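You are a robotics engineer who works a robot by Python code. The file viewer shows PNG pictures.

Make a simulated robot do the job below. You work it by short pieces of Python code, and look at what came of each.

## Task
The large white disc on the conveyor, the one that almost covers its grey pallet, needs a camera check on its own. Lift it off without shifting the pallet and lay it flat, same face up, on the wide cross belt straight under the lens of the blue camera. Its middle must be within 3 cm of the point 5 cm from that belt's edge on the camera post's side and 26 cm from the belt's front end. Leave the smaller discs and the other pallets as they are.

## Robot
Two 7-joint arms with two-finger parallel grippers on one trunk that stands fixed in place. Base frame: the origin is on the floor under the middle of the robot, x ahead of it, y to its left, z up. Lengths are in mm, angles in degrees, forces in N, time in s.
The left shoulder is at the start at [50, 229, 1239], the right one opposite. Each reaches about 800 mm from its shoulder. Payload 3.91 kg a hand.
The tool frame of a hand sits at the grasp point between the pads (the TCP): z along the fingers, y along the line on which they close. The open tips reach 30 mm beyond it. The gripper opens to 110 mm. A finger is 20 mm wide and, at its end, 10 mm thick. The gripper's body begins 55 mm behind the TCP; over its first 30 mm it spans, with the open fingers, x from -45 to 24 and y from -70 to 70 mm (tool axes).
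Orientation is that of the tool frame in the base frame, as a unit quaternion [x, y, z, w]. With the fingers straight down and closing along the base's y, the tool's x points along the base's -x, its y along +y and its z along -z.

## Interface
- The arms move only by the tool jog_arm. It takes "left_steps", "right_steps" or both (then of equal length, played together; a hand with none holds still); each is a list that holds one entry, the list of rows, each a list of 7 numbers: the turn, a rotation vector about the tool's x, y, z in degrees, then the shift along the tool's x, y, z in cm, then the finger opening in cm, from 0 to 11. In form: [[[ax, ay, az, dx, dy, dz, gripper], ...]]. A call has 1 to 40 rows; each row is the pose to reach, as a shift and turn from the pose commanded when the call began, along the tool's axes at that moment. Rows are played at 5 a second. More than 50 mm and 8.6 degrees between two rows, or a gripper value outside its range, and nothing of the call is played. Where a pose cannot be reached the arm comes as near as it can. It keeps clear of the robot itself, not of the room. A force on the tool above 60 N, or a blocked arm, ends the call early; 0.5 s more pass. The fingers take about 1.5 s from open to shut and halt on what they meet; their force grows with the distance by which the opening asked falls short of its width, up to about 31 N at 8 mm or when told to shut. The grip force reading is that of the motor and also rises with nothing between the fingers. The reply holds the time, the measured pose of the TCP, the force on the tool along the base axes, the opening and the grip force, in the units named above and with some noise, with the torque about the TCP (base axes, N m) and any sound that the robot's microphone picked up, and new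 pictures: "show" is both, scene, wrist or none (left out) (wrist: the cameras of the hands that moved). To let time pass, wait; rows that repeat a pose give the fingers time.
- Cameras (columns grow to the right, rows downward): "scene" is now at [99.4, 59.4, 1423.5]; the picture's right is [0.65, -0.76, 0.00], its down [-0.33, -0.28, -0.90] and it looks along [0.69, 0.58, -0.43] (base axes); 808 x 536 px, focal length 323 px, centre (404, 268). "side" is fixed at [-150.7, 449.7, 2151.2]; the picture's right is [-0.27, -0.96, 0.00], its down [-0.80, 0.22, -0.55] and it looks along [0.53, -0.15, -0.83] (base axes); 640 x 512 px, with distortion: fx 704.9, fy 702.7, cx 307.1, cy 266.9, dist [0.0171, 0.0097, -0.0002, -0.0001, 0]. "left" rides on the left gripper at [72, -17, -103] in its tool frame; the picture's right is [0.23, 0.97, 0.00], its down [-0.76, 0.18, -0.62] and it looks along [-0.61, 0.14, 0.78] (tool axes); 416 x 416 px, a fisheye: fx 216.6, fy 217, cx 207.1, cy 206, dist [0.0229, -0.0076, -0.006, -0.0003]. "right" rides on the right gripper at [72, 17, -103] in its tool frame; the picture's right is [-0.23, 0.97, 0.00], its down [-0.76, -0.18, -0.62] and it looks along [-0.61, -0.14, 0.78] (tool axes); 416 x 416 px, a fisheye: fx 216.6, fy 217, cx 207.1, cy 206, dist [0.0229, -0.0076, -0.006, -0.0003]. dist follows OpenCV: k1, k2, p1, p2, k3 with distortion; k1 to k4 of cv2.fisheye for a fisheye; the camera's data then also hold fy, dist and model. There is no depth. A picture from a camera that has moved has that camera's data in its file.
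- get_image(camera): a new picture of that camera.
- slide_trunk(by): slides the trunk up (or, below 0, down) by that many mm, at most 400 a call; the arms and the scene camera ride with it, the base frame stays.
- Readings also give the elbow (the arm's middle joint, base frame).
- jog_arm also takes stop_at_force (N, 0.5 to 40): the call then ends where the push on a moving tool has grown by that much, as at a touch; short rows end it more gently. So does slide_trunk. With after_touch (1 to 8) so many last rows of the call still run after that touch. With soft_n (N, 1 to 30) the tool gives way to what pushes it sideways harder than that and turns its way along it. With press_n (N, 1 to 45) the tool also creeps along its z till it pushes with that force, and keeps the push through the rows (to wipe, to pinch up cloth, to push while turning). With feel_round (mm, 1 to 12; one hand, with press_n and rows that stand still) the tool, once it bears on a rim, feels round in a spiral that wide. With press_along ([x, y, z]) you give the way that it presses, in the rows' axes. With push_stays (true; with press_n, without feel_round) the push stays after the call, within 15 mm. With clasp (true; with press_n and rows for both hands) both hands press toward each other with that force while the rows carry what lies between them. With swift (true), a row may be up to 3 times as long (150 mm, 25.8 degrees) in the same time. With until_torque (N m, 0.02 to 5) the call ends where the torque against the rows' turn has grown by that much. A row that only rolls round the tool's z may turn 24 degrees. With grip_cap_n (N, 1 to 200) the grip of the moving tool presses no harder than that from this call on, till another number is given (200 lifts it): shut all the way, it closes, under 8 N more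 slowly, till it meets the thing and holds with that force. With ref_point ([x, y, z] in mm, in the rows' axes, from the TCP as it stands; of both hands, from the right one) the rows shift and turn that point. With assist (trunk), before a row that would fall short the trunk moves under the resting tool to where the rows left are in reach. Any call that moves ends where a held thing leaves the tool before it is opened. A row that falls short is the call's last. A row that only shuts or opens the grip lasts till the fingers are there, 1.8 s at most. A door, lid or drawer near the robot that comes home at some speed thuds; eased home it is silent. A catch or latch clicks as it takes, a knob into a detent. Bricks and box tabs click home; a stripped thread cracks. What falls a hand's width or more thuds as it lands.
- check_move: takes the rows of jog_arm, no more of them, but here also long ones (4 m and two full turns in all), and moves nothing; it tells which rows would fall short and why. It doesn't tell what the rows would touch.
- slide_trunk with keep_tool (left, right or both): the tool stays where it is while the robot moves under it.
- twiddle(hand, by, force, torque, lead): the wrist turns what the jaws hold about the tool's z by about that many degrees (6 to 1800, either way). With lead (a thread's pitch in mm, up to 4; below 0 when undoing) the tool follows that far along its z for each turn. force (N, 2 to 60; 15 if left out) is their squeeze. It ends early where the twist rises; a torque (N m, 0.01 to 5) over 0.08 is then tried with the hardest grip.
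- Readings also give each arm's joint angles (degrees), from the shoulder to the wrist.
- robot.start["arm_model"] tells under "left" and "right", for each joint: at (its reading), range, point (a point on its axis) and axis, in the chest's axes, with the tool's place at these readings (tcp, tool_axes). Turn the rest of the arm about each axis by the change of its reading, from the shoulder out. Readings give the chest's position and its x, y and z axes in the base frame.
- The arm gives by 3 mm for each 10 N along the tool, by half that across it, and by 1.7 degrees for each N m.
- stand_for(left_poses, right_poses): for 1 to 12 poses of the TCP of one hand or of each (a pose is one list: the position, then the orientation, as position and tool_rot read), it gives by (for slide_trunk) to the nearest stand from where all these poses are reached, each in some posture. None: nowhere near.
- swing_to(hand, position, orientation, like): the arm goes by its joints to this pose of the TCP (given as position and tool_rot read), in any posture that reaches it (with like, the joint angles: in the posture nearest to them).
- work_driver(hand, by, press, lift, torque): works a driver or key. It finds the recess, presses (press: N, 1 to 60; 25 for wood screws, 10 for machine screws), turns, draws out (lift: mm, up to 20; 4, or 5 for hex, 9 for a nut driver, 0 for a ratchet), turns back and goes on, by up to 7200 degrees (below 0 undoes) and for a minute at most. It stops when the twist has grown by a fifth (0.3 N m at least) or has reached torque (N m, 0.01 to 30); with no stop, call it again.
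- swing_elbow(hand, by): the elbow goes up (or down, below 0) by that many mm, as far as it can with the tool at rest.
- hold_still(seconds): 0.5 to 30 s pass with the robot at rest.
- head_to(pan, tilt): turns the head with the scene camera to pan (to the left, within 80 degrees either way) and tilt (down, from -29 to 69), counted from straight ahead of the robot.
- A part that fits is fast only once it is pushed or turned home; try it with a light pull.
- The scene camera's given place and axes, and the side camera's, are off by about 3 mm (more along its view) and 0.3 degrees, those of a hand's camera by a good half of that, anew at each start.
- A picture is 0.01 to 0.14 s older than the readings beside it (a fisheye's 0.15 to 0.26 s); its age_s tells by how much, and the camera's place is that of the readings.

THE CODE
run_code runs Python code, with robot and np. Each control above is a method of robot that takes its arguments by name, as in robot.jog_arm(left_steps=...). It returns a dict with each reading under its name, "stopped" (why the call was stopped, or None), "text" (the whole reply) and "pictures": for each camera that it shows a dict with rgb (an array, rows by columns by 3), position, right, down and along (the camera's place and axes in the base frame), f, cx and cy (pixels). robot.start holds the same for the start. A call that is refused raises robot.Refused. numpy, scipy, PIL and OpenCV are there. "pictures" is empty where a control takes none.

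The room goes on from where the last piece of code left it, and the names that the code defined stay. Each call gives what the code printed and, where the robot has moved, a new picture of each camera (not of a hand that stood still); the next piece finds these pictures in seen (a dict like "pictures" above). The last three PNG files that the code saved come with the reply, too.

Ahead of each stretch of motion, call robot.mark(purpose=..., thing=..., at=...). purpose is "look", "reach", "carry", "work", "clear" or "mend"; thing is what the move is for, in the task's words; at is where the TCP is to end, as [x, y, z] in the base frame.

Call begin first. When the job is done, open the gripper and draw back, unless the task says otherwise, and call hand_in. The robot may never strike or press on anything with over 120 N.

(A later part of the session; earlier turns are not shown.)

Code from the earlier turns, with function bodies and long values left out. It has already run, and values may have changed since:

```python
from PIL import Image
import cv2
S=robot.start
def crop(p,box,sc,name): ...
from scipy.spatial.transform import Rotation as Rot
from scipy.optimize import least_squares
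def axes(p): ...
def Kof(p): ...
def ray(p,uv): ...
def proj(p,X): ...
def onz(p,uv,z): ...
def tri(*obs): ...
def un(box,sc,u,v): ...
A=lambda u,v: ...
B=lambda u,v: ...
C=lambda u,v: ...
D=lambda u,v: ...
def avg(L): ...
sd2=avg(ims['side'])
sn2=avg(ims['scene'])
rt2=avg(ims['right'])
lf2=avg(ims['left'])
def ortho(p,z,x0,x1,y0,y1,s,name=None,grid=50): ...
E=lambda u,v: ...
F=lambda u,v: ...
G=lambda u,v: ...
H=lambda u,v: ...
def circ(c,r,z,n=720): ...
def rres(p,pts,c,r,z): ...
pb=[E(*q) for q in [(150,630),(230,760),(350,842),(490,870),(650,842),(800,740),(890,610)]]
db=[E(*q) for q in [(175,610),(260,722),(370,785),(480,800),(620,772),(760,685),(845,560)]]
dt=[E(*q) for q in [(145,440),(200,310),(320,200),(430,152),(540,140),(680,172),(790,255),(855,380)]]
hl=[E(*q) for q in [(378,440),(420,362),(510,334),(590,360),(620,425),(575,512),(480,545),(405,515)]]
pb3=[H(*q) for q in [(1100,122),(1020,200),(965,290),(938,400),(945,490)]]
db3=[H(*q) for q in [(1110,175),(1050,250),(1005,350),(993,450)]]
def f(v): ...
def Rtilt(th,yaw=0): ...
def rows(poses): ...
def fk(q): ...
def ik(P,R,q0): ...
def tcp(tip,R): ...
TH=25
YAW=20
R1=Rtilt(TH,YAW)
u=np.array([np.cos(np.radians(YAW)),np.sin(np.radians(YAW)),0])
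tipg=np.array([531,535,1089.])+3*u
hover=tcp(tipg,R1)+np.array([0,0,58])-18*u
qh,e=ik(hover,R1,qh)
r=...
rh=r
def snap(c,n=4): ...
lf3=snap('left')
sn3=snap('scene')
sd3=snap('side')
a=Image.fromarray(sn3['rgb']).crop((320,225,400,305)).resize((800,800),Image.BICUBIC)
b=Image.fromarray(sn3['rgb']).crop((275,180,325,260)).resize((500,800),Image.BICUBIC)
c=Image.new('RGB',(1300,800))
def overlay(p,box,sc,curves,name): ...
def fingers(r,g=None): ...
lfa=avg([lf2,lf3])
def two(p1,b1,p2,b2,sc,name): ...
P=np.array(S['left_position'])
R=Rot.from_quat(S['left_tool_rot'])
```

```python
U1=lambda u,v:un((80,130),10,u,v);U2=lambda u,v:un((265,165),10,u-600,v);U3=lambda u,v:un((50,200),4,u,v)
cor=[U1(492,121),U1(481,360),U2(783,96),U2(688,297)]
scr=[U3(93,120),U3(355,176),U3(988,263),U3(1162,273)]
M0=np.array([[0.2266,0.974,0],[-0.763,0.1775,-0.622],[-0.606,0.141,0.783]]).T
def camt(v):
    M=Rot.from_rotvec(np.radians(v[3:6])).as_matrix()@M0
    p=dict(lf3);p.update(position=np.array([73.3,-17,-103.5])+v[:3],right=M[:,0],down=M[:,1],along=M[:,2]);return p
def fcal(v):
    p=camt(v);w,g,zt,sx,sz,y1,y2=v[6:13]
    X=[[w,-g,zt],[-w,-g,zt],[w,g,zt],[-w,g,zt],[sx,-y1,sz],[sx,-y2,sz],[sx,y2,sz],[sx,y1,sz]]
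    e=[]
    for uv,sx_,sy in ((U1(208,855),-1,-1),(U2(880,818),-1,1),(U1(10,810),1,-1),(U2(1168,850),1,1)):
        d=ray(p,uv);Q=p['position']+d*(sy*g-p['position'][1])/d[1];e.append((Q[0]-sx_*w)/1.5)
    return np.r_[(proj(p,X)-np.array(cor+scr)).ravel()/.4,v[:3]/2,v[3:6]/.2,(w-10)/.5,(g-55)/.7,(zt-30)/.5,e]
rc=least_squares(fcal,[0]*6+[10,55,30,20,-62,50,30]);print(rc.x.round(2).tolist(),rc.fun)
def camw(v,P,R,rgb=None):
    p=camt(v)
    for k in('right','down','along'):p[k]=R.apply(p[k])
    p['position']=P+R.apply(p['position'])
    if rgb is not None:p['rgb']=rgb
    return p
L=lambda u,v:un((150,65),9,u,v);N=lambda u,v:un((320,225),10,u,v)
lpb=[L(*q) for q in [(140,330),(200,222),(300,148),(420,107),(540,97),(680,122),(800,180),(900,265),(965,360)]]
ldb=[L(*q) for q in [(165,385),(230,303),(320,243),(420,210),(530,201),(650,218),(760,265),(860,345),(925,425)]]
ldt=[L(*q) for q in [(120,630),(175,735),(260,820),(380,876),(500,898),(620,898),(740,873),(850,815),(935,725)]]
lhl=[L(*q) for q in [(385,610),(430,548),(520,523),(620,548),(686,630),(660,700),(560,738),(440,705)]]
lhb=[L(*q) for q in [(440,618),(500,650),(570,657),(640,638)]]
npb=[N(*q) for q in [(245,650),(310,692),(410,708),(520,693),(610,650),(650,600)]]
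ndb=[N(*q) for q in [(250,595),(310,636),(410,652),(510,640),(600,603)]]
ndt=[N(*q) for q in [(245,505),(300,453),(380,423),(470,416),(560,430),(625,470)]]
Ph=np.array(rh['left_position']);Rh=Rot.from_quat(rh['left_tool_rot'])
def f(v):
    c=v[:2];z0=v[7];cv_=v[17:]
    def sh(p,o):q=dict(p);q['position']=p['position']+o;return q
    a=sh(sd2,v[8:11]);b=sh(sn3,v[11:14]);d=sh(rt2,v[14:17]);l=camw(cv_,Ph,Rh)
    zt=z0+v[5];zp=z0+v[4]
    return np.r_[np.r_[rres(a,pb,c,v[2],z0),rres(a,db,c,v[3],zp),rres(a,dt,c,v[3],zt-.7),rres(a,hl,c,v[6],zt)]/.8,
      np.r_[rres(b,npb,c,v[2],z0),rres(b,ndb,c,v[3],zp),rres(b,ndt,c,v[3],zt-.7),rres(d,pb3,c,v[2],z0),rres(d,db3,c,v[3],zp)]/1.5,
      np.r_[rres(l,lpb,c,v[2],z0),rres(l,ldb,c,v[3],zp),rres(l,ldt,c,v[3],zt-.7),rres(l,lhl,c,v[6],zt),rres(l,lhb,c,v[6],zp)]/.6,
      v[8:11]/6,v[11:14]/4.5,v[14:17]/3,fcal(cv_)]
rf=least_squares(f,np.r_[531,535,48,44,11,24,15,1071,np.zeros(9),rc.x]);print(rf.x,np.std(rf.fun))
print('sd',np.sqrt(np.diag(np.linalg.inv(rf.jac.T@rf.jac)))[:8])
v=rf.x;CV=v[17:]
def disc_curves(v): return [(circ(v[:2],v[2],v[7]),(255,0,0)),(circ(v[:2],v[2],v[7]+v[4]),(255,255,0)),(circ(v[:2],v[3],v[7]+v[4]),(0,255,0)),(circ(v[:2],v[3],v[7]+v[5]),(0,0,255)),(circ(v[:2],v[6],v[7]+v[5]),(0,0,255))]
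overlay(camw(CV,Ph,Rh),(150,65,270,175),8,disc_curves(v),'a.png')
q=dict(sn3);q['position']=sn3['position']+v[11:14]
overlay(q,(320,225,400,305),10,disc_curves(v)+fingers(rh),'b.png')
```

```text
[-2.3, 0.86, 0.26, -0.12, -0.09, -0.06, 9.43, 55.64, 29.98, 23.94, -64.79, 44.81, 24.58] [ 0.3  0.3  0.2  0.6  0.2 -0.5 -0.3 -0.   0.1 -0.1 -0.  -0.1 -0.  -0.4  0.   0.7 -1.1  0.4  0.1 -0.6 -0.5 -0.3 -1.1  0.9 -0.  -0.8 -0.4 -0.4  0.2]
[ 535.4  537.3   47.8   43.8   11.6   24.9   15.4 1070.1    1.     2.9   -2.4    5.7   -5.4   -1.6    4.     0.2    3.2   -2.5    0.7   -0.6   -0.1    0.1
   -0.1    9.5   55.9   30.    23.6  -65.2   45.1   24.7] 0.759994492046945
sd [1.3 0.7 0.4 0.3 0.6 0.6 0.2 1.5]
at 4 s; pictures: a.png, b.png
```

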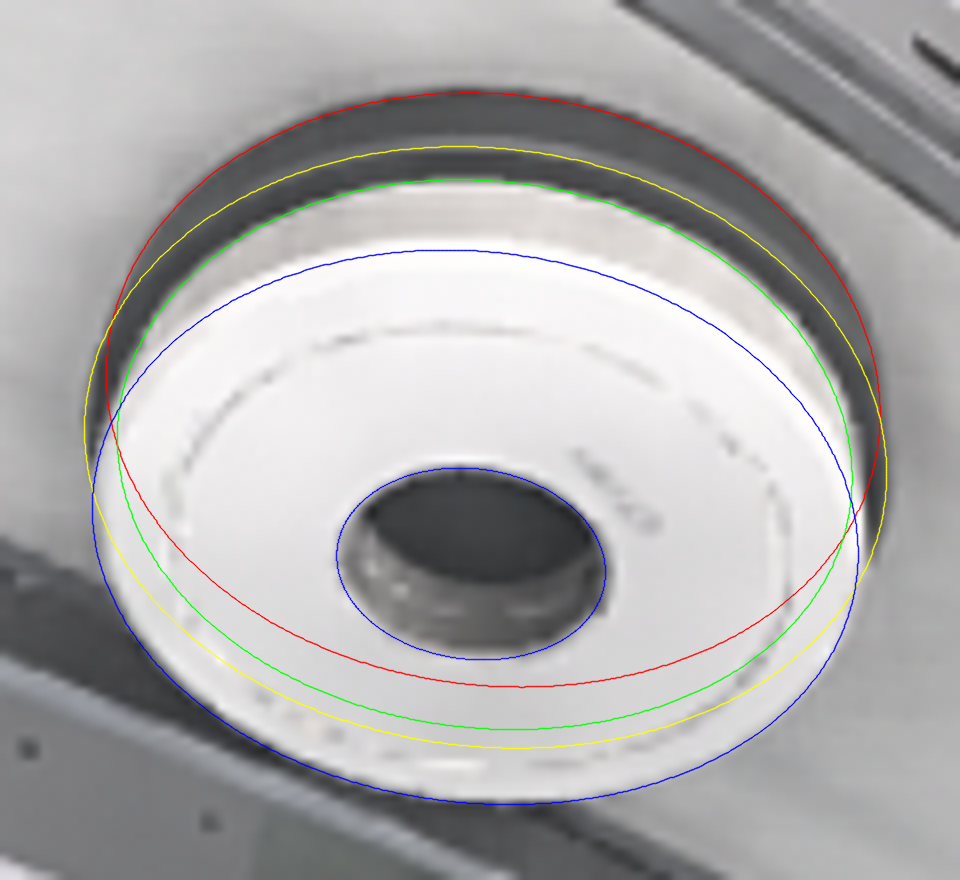

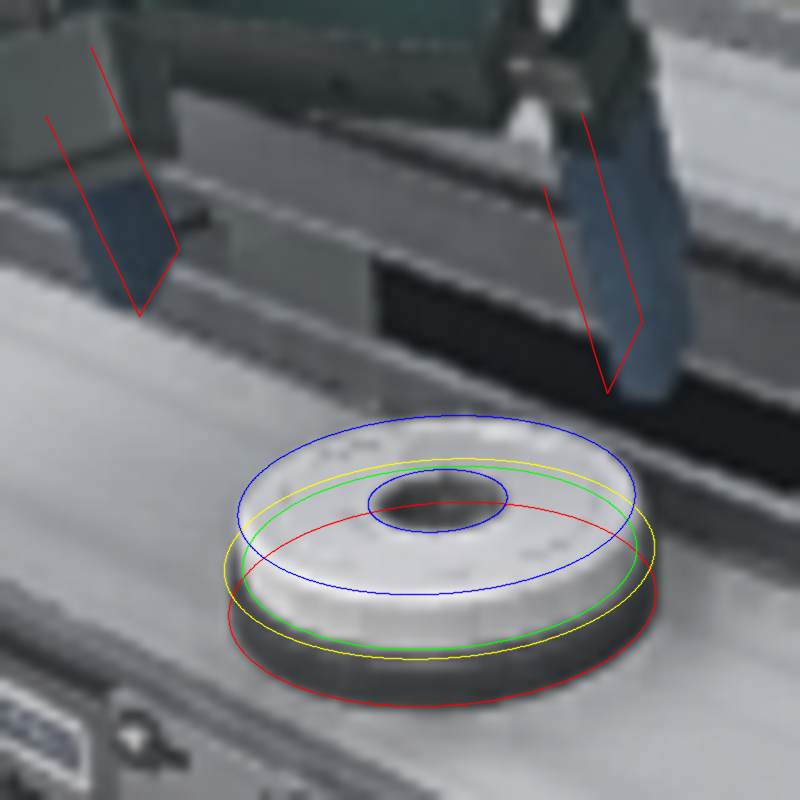

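```python
from scipy.spatial.transform import Slerp
cmdP=hover.copy();cmdR=R1
def play(poses,**k):
    global cmdP,cmdR
    r=robot.jog_arm(left_steps=rows(poses),**k)
    if r['stopped']: cmdP=np.array(r['left_position']);cmdR=Rot.from_quat(r['left_tool_rot'])
    else: cmdP=np.array(poses[-1][0],float);cmdR=poses[-1][1]
    print('stopped',r['stopped']);print('\n'.join(l for l in r['text'].split('\n') if not l.startswith('right')));return r
def ease(n): s=np.arange(1,n+1)/n;return s*s*(3-2*s)
def bez(Ps,s):
    Ps=[np.array(p,float) for p in Ps]
    while len(Ps)>1: Ps=[a+(b-a)*s for a,b in zip(Ps,Ps[1:])]
    return Ps[0]
disc=np.array([535.2,537.3])
grasp=tcp(np.r_[disc,1088.7]+4.5*u,R1);print(grasp)
robot.mark(purpose="reach",thing="large white disc",at=[float(x) for x in grasp])
rg=play([(bez([cmdP,grasp+[0,0,30],grasp],s),R1,11) for s in ease(7)])
lf4=snap('left');sn4=snap('scene')
Pg=np.array(rg['left_position']);Rg=Rot.from_quat(rg['left_tool_rot'])
overlay(camw(CV,Pg,Rg,lf4['rgb']),(100,80,320,230),5,disc_curves(v)+fingers(rg),'a.png')
crop(lf4,(100,80,320,230),5,'b.png')
crop(sn4,(325,240,405,310),10,'c.png')
```

```text
[ 527.5  534.5 1115.9]
stopped None
time: 5.9
left_position: [528.2, 534.3, 1115.8]
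left_tool_rot: [-0.168, 0.962, 0.038, 0.213]
left_contact_force: [-1.5, -0.3, -0.2]
left_moment: [-0.03, -0.01, 0.0]
left_finger_gap: 109.7
left_grasp_force: 0.0
left_joint angles: [101.6, 73.9, -95.6, 80.5, -99.2, 73.6, -152.5]
left_elbow: [153.2, 522.1, 1255.8]
left joints allow a turn about the tool's z of: [20.0, -320.0]
trunk travel left (down, up): [-459.0, 44.0]
chest position: [-0.6, -0.4, 1237.0]
chest axes: [[1.0, 0.0, 0.0], [0.0, 1.0, 0.0], [0.0, 0.0, 1.0]]
head pan, tilt: [40.3, 25.8]
at 6 s; pictures: scene, left, side, a.png, b.png, c.png
```

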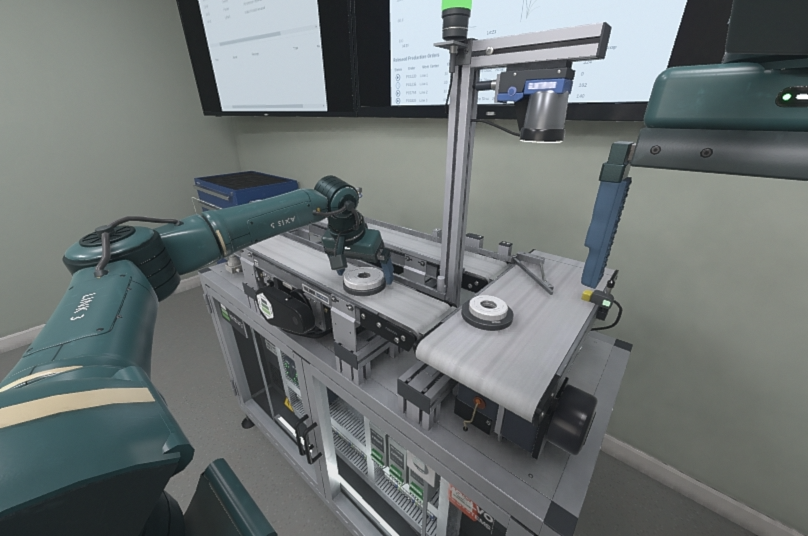

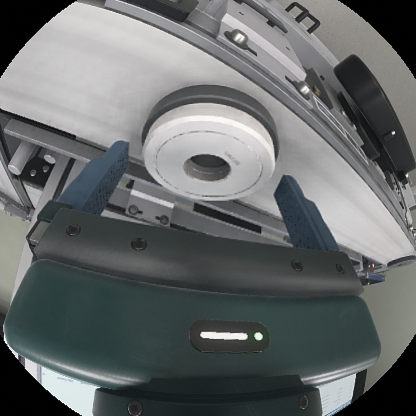

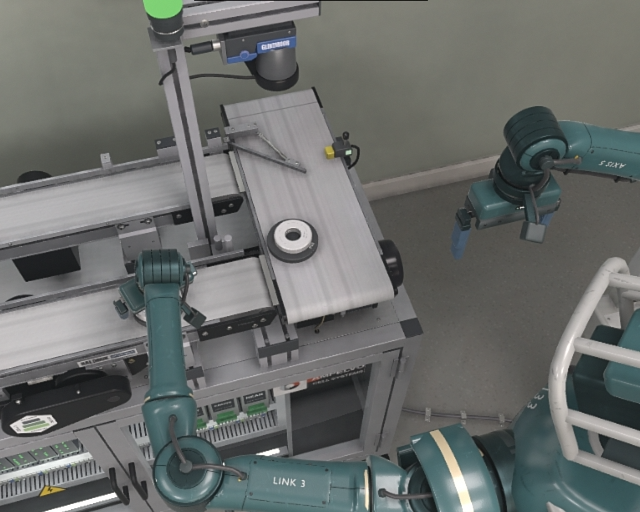

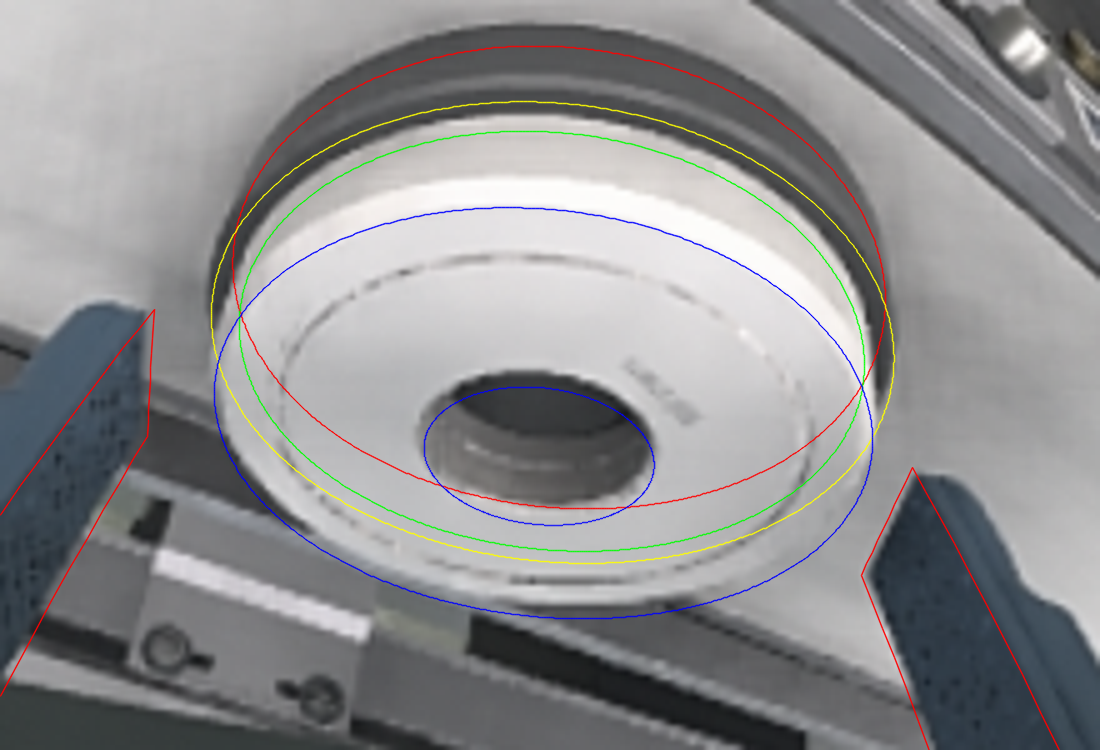

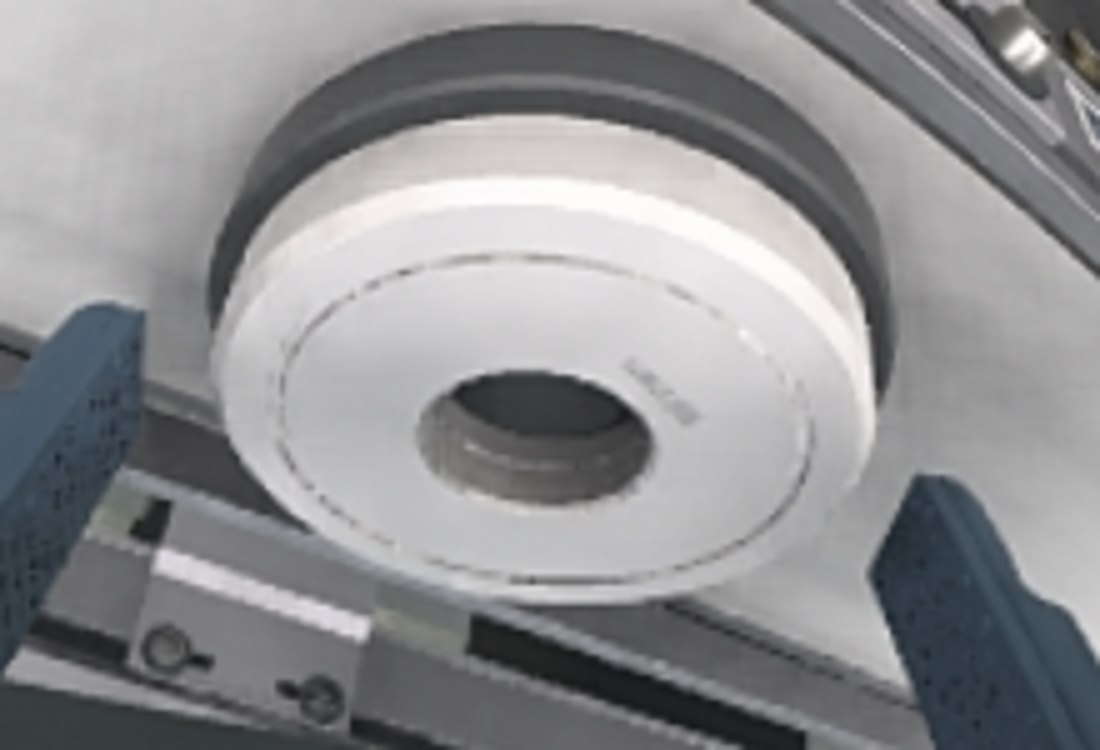

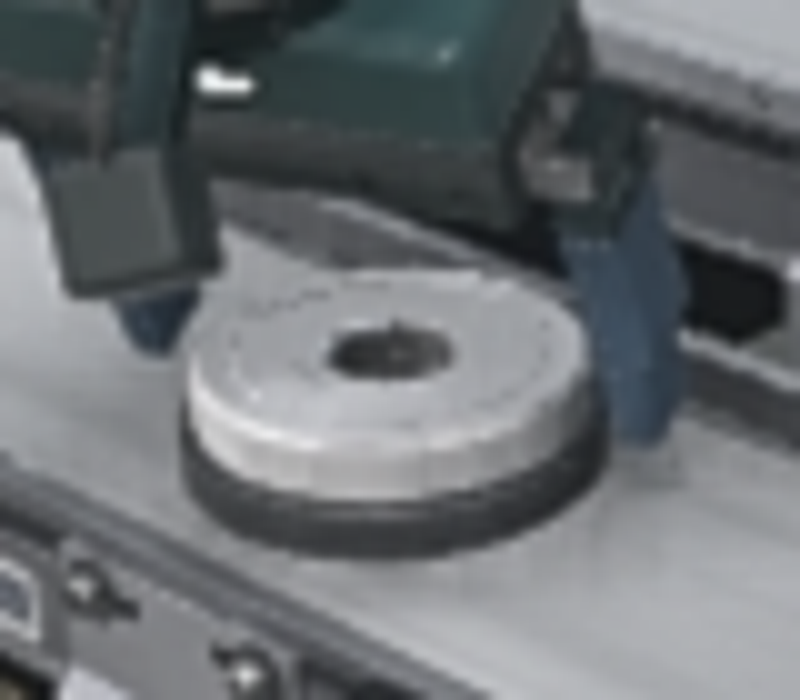

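```python
Q=lambda u_,v_:un((100,80),5,u_,v_)
gray4=cv2.cvtColor(lf4['rgb'],cv2.COLOR_RGB2GRAY).astype(np.float32);gray3=cv2.cvtColor(lf3['rgb'],cv2.COLOR_RGB2GRAY).astype(np.float32)
from scipy.ndimage import map_coordinates,gaussian_filter1d
def refine(g,pts,ctr,w=2):
    o=[]
    for p in pts:
        d=(p-ctr)*[1,2];d/=np.linalg.norm(d);t=np.linspace(-w,w,41)
        s=map_coordinates(g,[p[1]+d[1]*t,p[0]+d[0]*t],order=3);k=np.argmax(abs(gaussian_filter1d(s,3,order=1)));o.append(p+d*t[k])
    return o
c4=Q(540,350);c3=L(540,520)
qpb=refine(gray4,[Q(*q) for q in [(262,168),(320,100),(400,50),(470,30),(540,24),(620,33),(700,60),(780,112),(845,185)]],c4)
qdb=refine(gray4,[Q(*q) for q in [(262,232),(310,182),(380,140),(450,120),(530,113),(610,122),(690,148),(760,190),(825,255)]],c4)
qdt=refine(gray4,[Q(*q) for q in [(232,445),(262,490),(295,522),(520,602),(580,606),(640,603)]],c4)
qhl=refine(gray4,[Q(*q) for q in [(417,430),(445,390),(490,373),(530,369),(580,377),(630,405),(653,445),(615,493),(550,505),(470,492)]],Q(535,437))
qhb=refine(gray4,[Q(*q) for q in [(480,418),(520,434),(560,437),(600,430)]],Q(540,370))
lpb_,ldb_,ldt_=[refine(gray3,x,c3) for x in (lpb,ldb,ldt)];lhl_=refine(gray3,lhl,L(535,630));lhb_=refine(gray3,lhb,L(540,550))
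def f(v):
    c=v[:2];z0=v[7];cv_=v[17:30];dp=v[30:33];dr=v[33:36];ch=v[36];cp=c+v[37:39];rb=v[39];dr2=v[40:43]
    def sh(p,o):q=dict(p);q['position']=p['position']+o;return q
    a=sh(sd2,v[8:11]);b=sh(sn3,v[11:14]);d=sh(rt2,v[14:17]);l=camw(cv_,Ph+dp,Rot.from_rotvec(np.radians(dr))*Rh);m=camw(cv_,Pg,Rot.from_rotvec(np.radians(dr2))*Rg)
    zt=z0+v[5];zp=z0+v[4]
    return np.r_[np.r_[rres(a,pb,cp,v[2],z0),rres(a,db,c,v[3],zp),rres(a,dt,c,v[3]-ch,zt),rres(a,hl,c,v[6],zt)]/.8,
      np.r_[rres(b,npb,cp,v[2],z0),rres(b,ndb,c,v[3],zp),rres(b,ndt,c,v[3]-ch,zt),rres(d,pb3,cp,v[2],z0),rres(d,db3,c,v[3],zp)]/1.5,
      np.r_[rres(l,lpb_,cp,v[2],z0),rres(l,ldb_,c,v[3],zp),rres(l,ldt_,c,v[3]-ch,zt),rres(l,lhl_,c,v[6],zt),rres(l,lhb_,c,rb,zp)]/.5,
      np.r_[rres(m,qpb,cp,v[2],z0),rres(m,qdb,c,v[3],zp),rres(m,qdt,c,v[3]-ch,zt),rres(m,qhl,c,v[6],zt),rres(m,qhb,c,rb,zp)]/.4,
      v[8:11]/6,v[11:14]/4.5,v[14:17]/3,fcal(cv_),dp/.5,dr/.15,dr2/.15,(ch-1)/1,v[37:39]/.5,(rb-v[6])/.5]
r2=least_squares(f,np.r_[rf.x,np.zeros(6),1,0,0,15,0,0,0]);w=r2.x;print(w,np.std(r2.fun))
print('sd',np.sqrt(np.diag(np.linalg.inv(r2.jac.T@r2.jac)))[:8])
Rg2=Rot.from_rotvec(np.radians(w[40:43]))*Rg
n=np.array([-u[1],u[0],0]);O=np.r_[w[:2],w[7]+w[4]]
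for k in ([10,55,30],[-10,55,30],[10,-55,30],[-10,-55,30]):
    d=Pg+Rg2.apply(k)-O;print(k,'along,side,above pallet',np.array([d@u,d@n,d[2]]))
overlay(camw(w[17:30],Pg,Rg2,lf4['rgb']),(100,80,320,230),5,disc_curves(w)+fingers(rg,88),'a.png')
```

```text
[ 534.7  536.5   47.4   44.1   12.4   25.1   15.2 1067.9   -1.3    1.9   -1.9    3.4   -7.6   -2.2    2.8   -0.7    1.6   -2.5    1.1   -0.2   -0.     0.1
   -0.     9.4   55.7   30.    24.2  -65.4   44.4   24.4   -0.7   -0.8   -1.2   -0.1    0.1   -0.     0.3   -0.8   -0.1   15.4   -0.    -0.1    0. ] 0.8028268548808486
sd [1.2 0.6 0.3 0.3 0.6 0.6 0.1 1.2]
[10, 55, 30] along,side,above pallet [-3.1 55.2  4.2]
[-10, 55, 30] along,side,above pallet [15.  55.1 12.7]
[10, -55, 30] along,side,above pallet [ -3.4 -54.8   4.1]
[-10, -55, 30] along,side,above pallet [ 14.7 -54.9  12.6]
at 6 s; pictures: a.png
```

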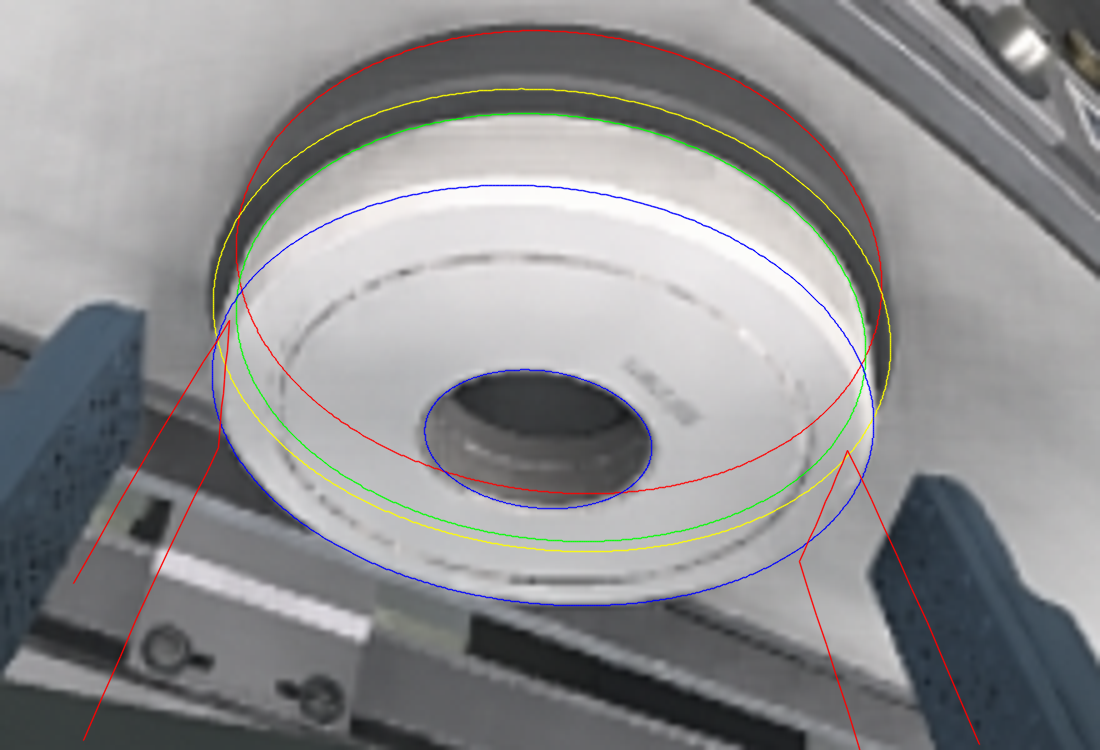

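```python
grasp2=cmdP-1.5*u+[0,0,-1.6]
robot.mark(purpose="reach",thing="large white disc",at=[float(x) for x in grasp2])
rc_=play([(grasp2,R1,10.3),(grasp2,R1,9.5),(grasp2,R1,8.7),(grasp2,R1,7.5)])
lf5=snap('left');sn5=snap('scene')
crop(lf5,(100,80,320,230),5,'b.png')
two(sn4,(335,245,395,305),sn5,(335,245,395,305),10,'c.png')
```

```text
stopped None
time: 7.1
left_position: [526.1, 533.4, 1114.6]
left_tool_rot: [-0.169, 0.962, 0.04, 0.213]
left_contact_force: [-0.4, -0.1, 1.2]
left_mean force: [-0.19, -0.41, 0.89]
left_moment: [0.03, -0.01, 0.01]
left_finger_gap: 86.9
left_grasp_force: 31.1
left_joint angles: [101.4, 74.2, -95.7, 81.1, -99.5, 73.4, -152.2]
left_elbow: [152.4, 525.2, 1255.0]
left joints allow a turn about the tool's z of: [20.0, -320.0]
trunk travel left (down, up): [-459.0, 44.0]
chest position: [-0.7, -0.5, 1237.0]
chest axes: [[1.0, 0.0, 0.0001], [0.0, 1.0, 0.0001], [-0.0001, -0.0001, 1.0]]
head pan, tilt: [40.3, 25.8]
at 7 s; pictures: scene, left, side, b.png, c.png
```

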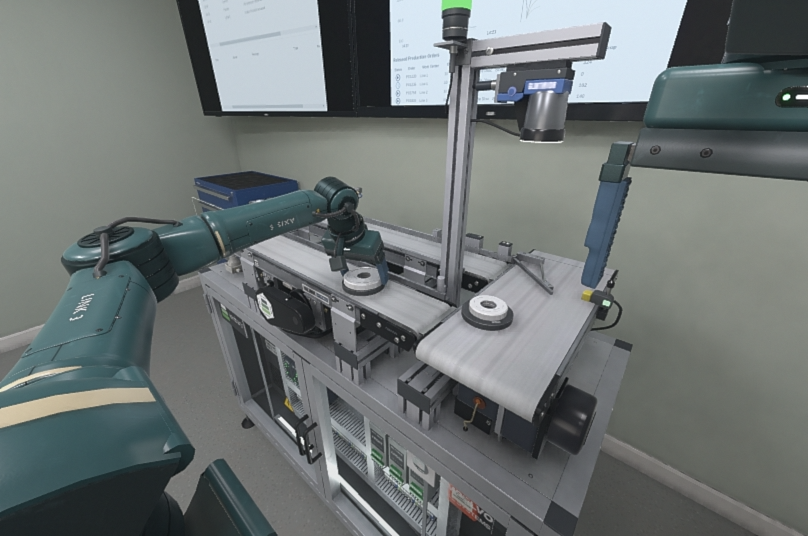

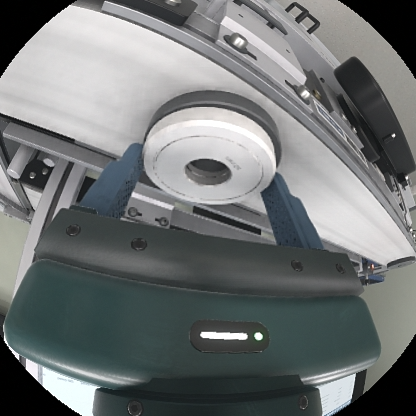

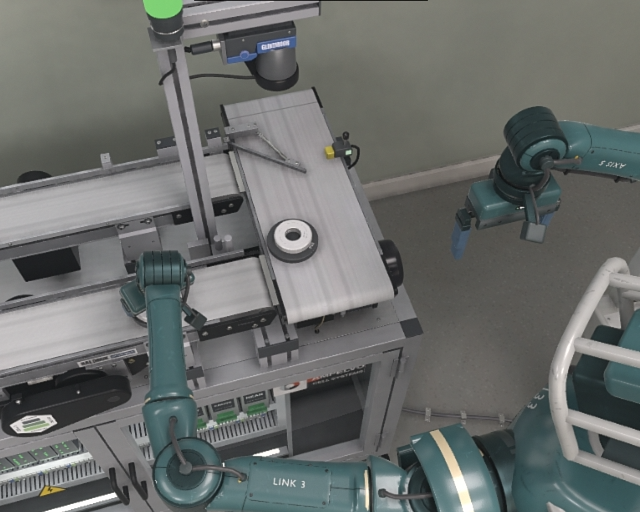

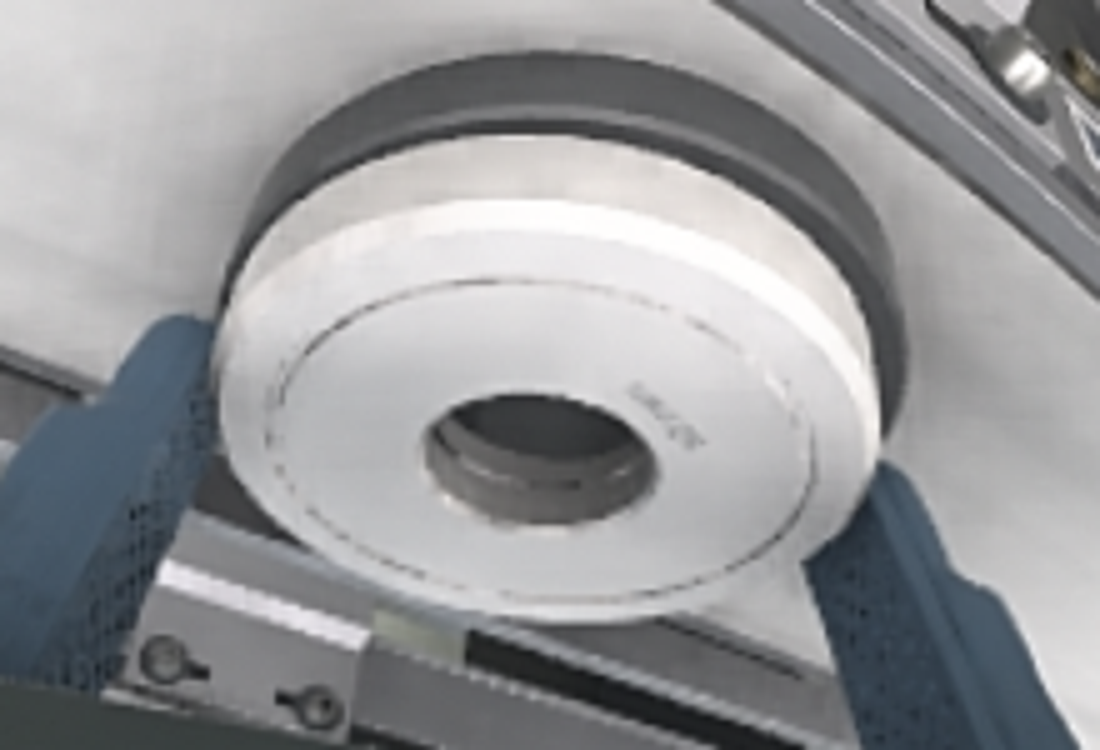

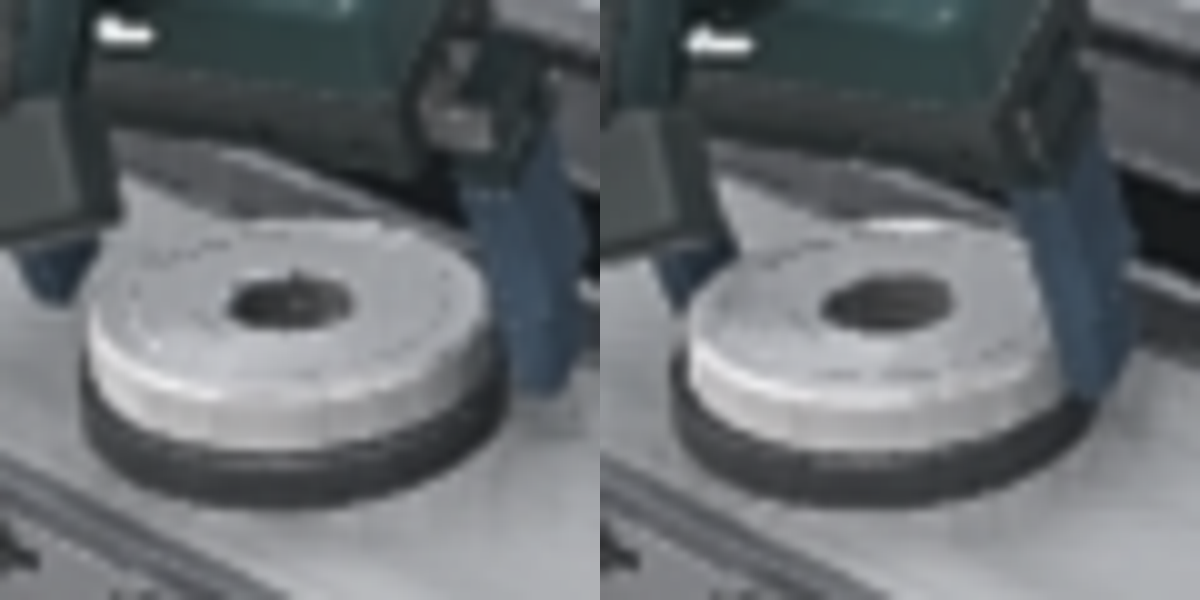

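```python
def shift(p1,p2,b):
    g=[cv2.cvtColor(p['rgb'][b[1]:b[3],b[0]:b[2]],cv2.COLOR_RGB2GRAY).astype(np.float32) for p in (p1,p2)]
    M=np.eye(2,3,dtype=np.float32);_,M=cv2.findTransformECC(g[0],g[1],M,cv2.MOTION_TRANSLATION);return M[:,2].round(2).tolist()
print('bg',shift(sn4,sn5,(300,300,420,360)),'pallet',shift(sn4,sn5,(338,288,390,300)))
Pc=np.array(rc_['left_position']);Rc=Rot.from_quat(rc_['left_tool_rot'])
# groove ring gives the disc's pose in the hand
g4=[Q(*q) for q in [(283,385),(310,330),(345,299),(405,271),(490,257),(560,259),(645,278),(700,303),(790,380),(811,440),(790,497),(745,540),(660,572),(560,580),(430,557),(325,498),(288,440)]]
g5=[Q(*q) for q in [(272,420),(300,362),(348,322),(410,295),(480,283),(560,283),(650,302),(722,340),(803,415),(816,470),(790,525),(745,565),(650,596),(550,600),(420,577),(305,505),(277,468)]]
cam=camt(w[17:30])
m=camw(w[17:30],Pg,Rg2);rgv=np.mean([np.linalg.norm(onz(m,x,w[7]+w[5])[:2]-w[:2]) for x in g4]);print('groove r',rgv)
def ringpose(p,pts,c0):
    def f(x):
        nn=np.array([x[3],x[4],1]);o=[]
        for uv in pts:
            d=ray(p,uv);X=p['position']+d*((x[:3]-p['position'])@nn)/(d@nn);o.append(np.linalg.norm(X-x[:3])-rgv)
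        return o
    s=least_squares(f,[*c0,0,0]);return s.x[:3],np.degrees(s.x[3:]),np.std(s.fun)
print(ringpose(m,g4,[535,537,1093]),ringpose(camw(w[17:30],Pc,Rc),g5,[535,537,1093]))
a=dict(sd3);a['position']=sd3['position']+w[8:11];b=dict(sn3);b['position']=sn3['position']+w[11:14]
ortho(a,1068,400,850,80,480,2,'a.png');ortho(b,1068,400,850,80,480,2,'b.png')
b0=dict(sn2);b0['position']=sn2['position']+w[11:14]
print('lens',tri((a,C(627,297)),(b0,D(606,708))),'bolt',tri((a,C(339,94)),(b0,D(345,259))))
def onx(p,uv,x): d=ray(p,uv);return p['position']+d*(x-p['position'][0])/d[0]
print('post',onx(a,C(200,450),686),onx(a,C(302,450),686),onx(b0,D(133,700),686),onx(b0,D(222,700),686))
```

```text
bg [0.019999999552965164, 0.019999999552965164] pallet [-0.550000011920929, 0.0]
groove r 35.03126314373083
(array([ 534.1,  536.8, 1094.1]), array([0.5, 0.5]), np.float64(0.2039083016732573)) (array([ 530.7,  535.7, 1097.8]), array([0.7, 1.1]), np.float64(0.2816737378418791))
lens (array([ 717.6,  260.5, 1375.2]), [array([ 0.3, -0.3]), array([-0.4,  0.2])]) bolt (array([ 692.3,  365.3, 1513. ]), [array([ 0.8, -1. ]), array([-0.9,  0.7])])
post [ 686.   440.8 1366.6] [ 686.   401.9 1356.6] [ 686.   435.3 1371.8] [ 686.   394.7 1373.7]
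at 7 s; pictures: a.png, b.png
```

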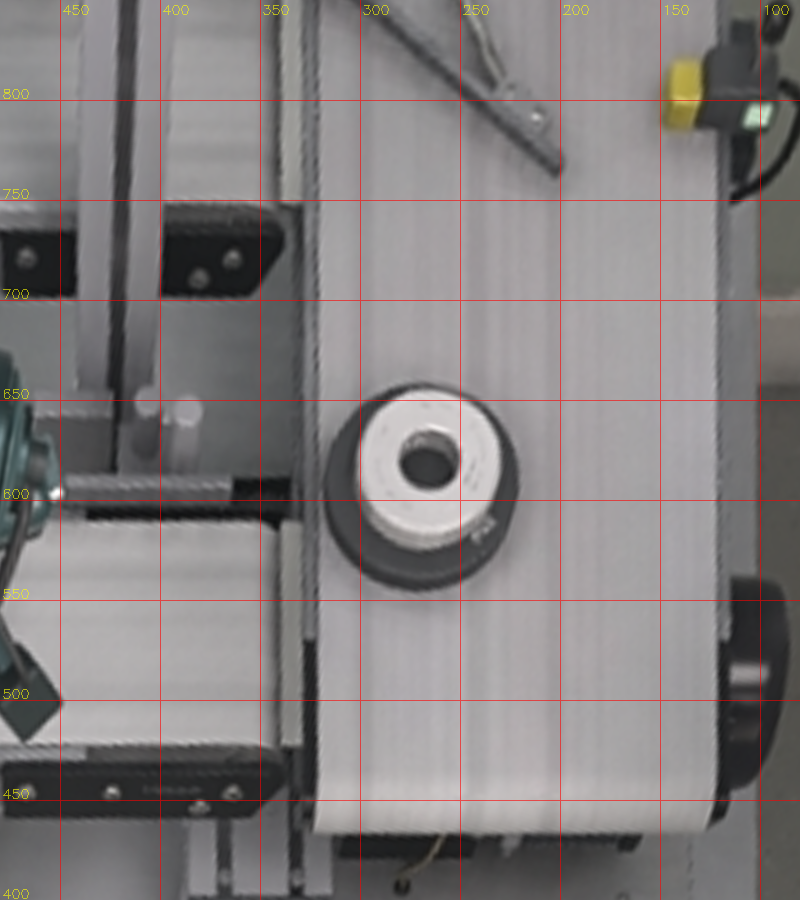

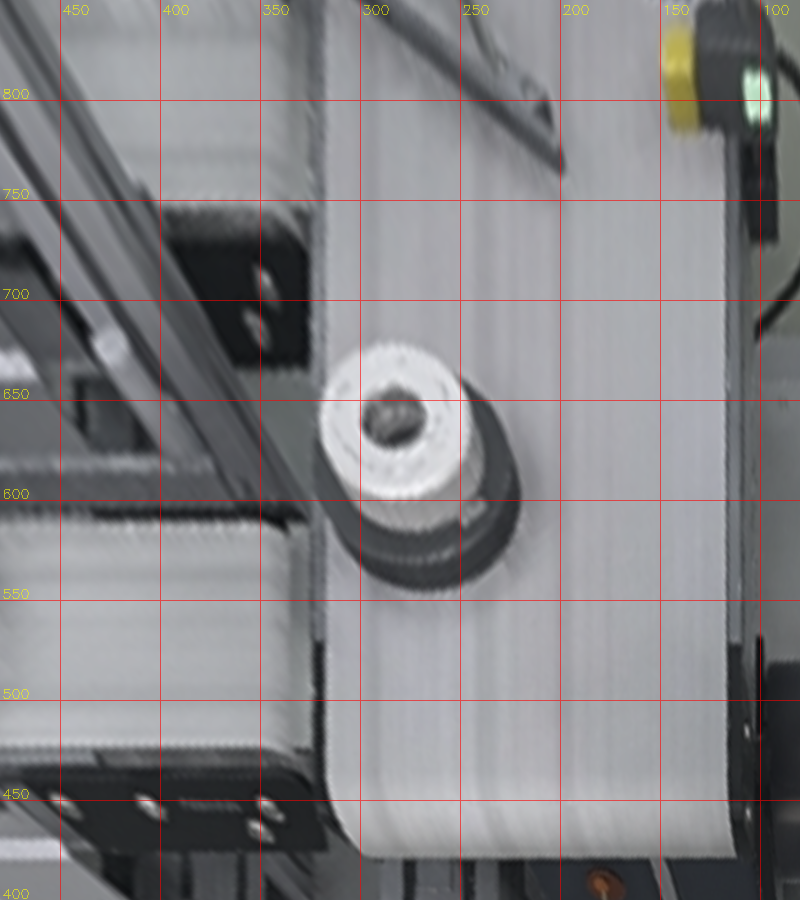

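```python
R2=Rtilt(TH,0);goal=np.array([706,268.])
off=np.r_[533.5,536.5,1080.8]-cmdP   # disc underside centre from the commanded TCP
off2=Rot.from_euler('z',-YAW,degrees=True).apply(off)
place=np.r_[goal,1068.5]-off2;print(place)
robot.mark(purpose="carry",thing="large white disc",at=[float(x) for x in place])
up=cmdP+[0,0,40]
rl=play([(cmdP+(up-cmdP)*s,R1,7.5) for s in ease(6)])
lf6=snap('left');sn6=snap('scene')
crop(lf6,(100,80,320,230),5,'b.png')
two(sn4,(335,235,395,305),sn6,(335,235,395,305),10,'c.png')
print('disc in hand shift',shift(lf5,lf6,(165,140,255,198)),'pallet',shift(sn4,sn6,(338,291,390,300)))
over=place+[0,0,48]
sl=Slerp([0,1],Rot.concatenate([R1,R2]))
carry=[(bez([cmdP,[530,400,cmdP[2]+8],[545,262,cmdP[2]+6],over],s),sl(s),7.5) for s in ease(20)]
print(np.linalg.norm(np.diff([c[0] for c in carry],axis=0),axis=1))
print(robot.check_move(left_steps=rows(carry+[(place-[0,0,5],R2,7.5)]))['text'])
```

```text
[ 698.2  268.2 1102. ]
stopped None
time: 8.7
left_position: [527.3, 532.8, 1153.5]
left_tool_rot: [-0.168, 0.962, 0.039, 0.213]
left_contact_force: [0.2, 0.9, -1.4]
left_moment: [-0.03, 0.01, 0.04]
left_finger_gap: 86.8
left_grasp_force: 31.3
left_joint angles: [104.8, 72.8, -93.0, 79.2, -99.0, 79.3, -153.8]
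left_elbow: [156.1, 517.8, 1264.7]
left joints allow a turn about the tool's z of: [10.0, -320.0]
trunk travel left (down, up): [-459.0, 44.0]
chest position: [-0.5, -0.3, 1237.0]
chest axes: [[1.0, 0.0, -0.0001], [0.0, 1.0, -0.0001], [0.0001, 0.0001, 1.0]]
head pan, tilt: [40.3, 25.8]
disc in hand shift [0.05000000074505806, -0.15000000596046448] pallet [-0.6800000071525574, -0.5099999904632568]
[ 8.4 13.2 17.4 20.8 23.5 25.2 26.1 26.1 25.5 24.4 23.3 22.2 21.4 20.5 19.3 17.2 13.9  9.3  3.3]
every row is in reach
at 9 s; pictures: scene, left, side, b.png, c.png
```

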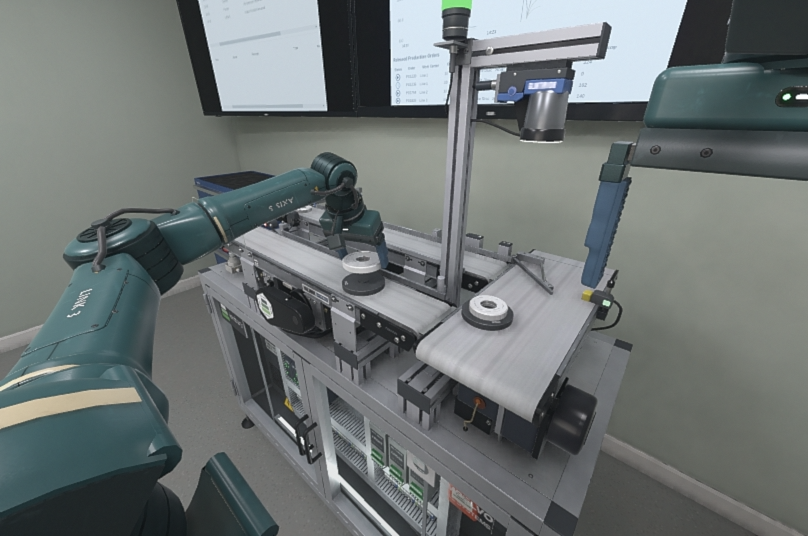

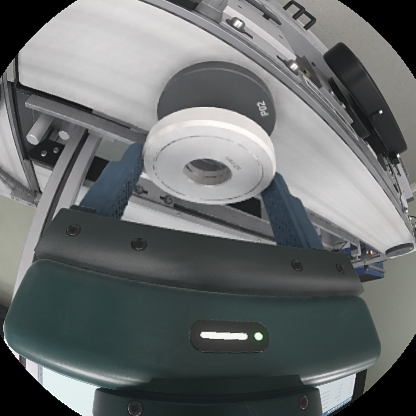

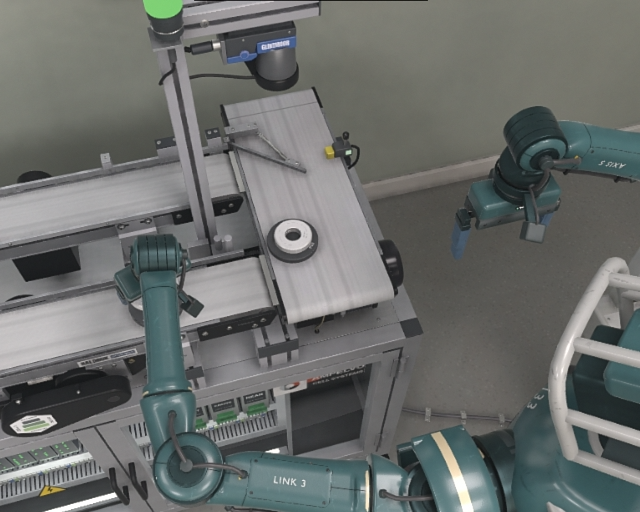

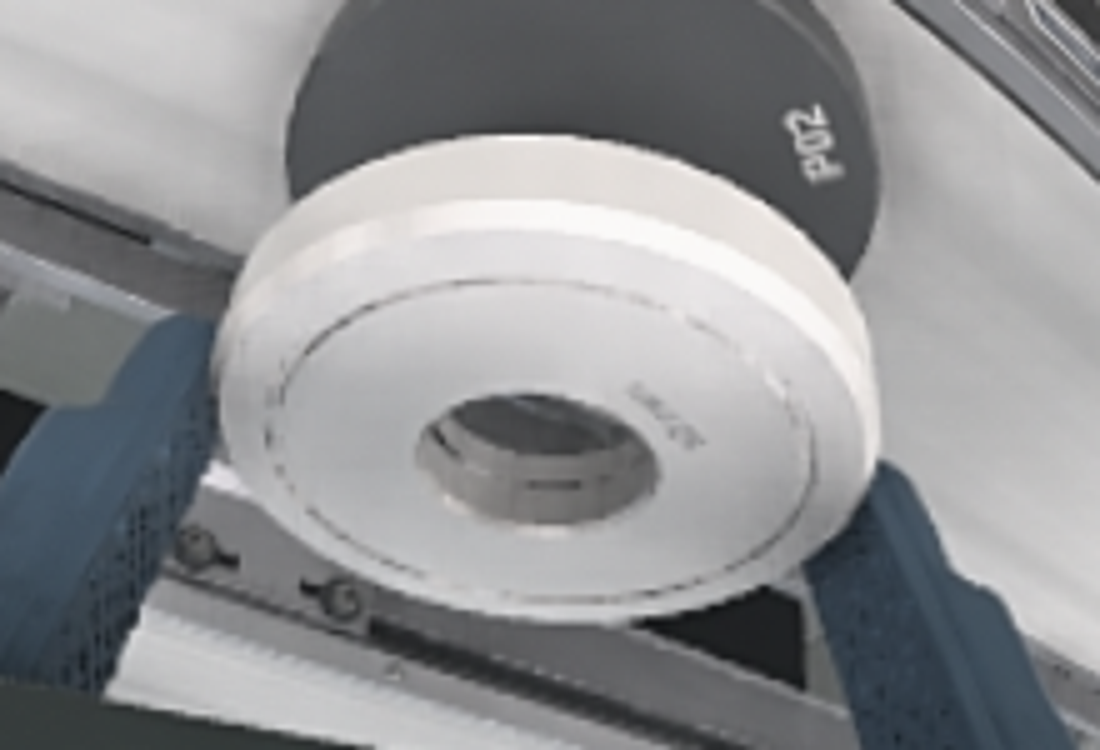

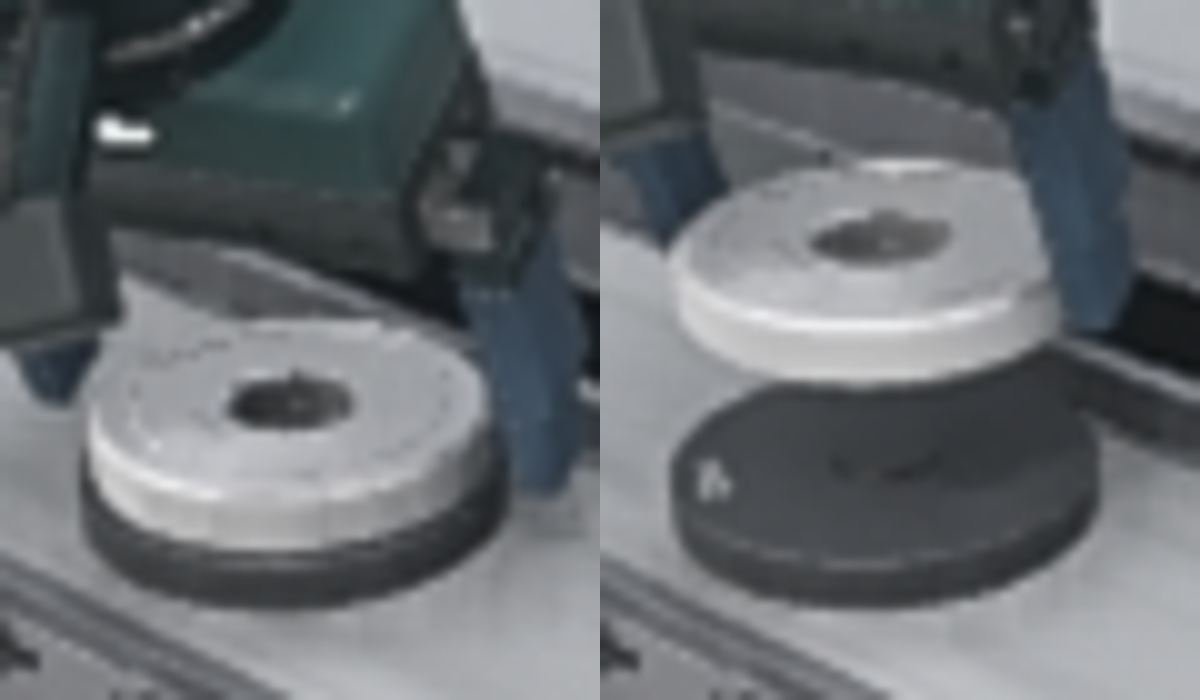

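```python
carry=[(bez([cmdP,[530,400,cmdP[2]+8],[545,262,cmdP[2]+6],over],s),sl(s),7.5) for s in ease(17)]
robot.mark(purpose="carry",thing="large white disc",at=[float(x) for x in place])
ro=play(carry)
lf7=snap('left');sn7=snap('scene');sd7=snap('side')
print('disc in hand shift',shift(lf5,lf7,(165,140,255,198)))
crop(lf7,(60,20,360,240),4,'a.png');crop(sn7,(420,120,600,350),5,'b.png');crop(sd7,(190,60,380,280),5,'c.png')
```

```text
stopped None
time: 12.6
left_position: [696.4, 267.8, 1148.6]
left_tool_rot: [0.001, 0.976, 0.0, 0.218]
left_contact_force: [-0.4, 0.9, -1.4]
left_moment: [0.01, 0.01, 0.03]
left_finger_gap: 86.8
left_grasp_force: 31.2
left_joint angles: [98.5, 27.6, -91.0, 48.1, -95.3, 73.6, -158.7]
left_elbow: [330.0, 354.7, 1282.3]
left joints allow a turn about the tool's z of: [10.0, -330.0]
trunk travel left (down, up): [-459.0, 44.0]
chest position: [-0.4, 1.2, 1240.1]
chest axes: [[1.0, 0.0, -0.0001], [0.0, 1.0, 0.0], [0.0001, 0.0, 1.0]]
head pan, tilt: [40.3, 25.8]
disc in hand shift [0.4699999988079071, 0.9599999785423279]
at 13 s; pictures: scene, left, side, a.png, b.png, c.png
```

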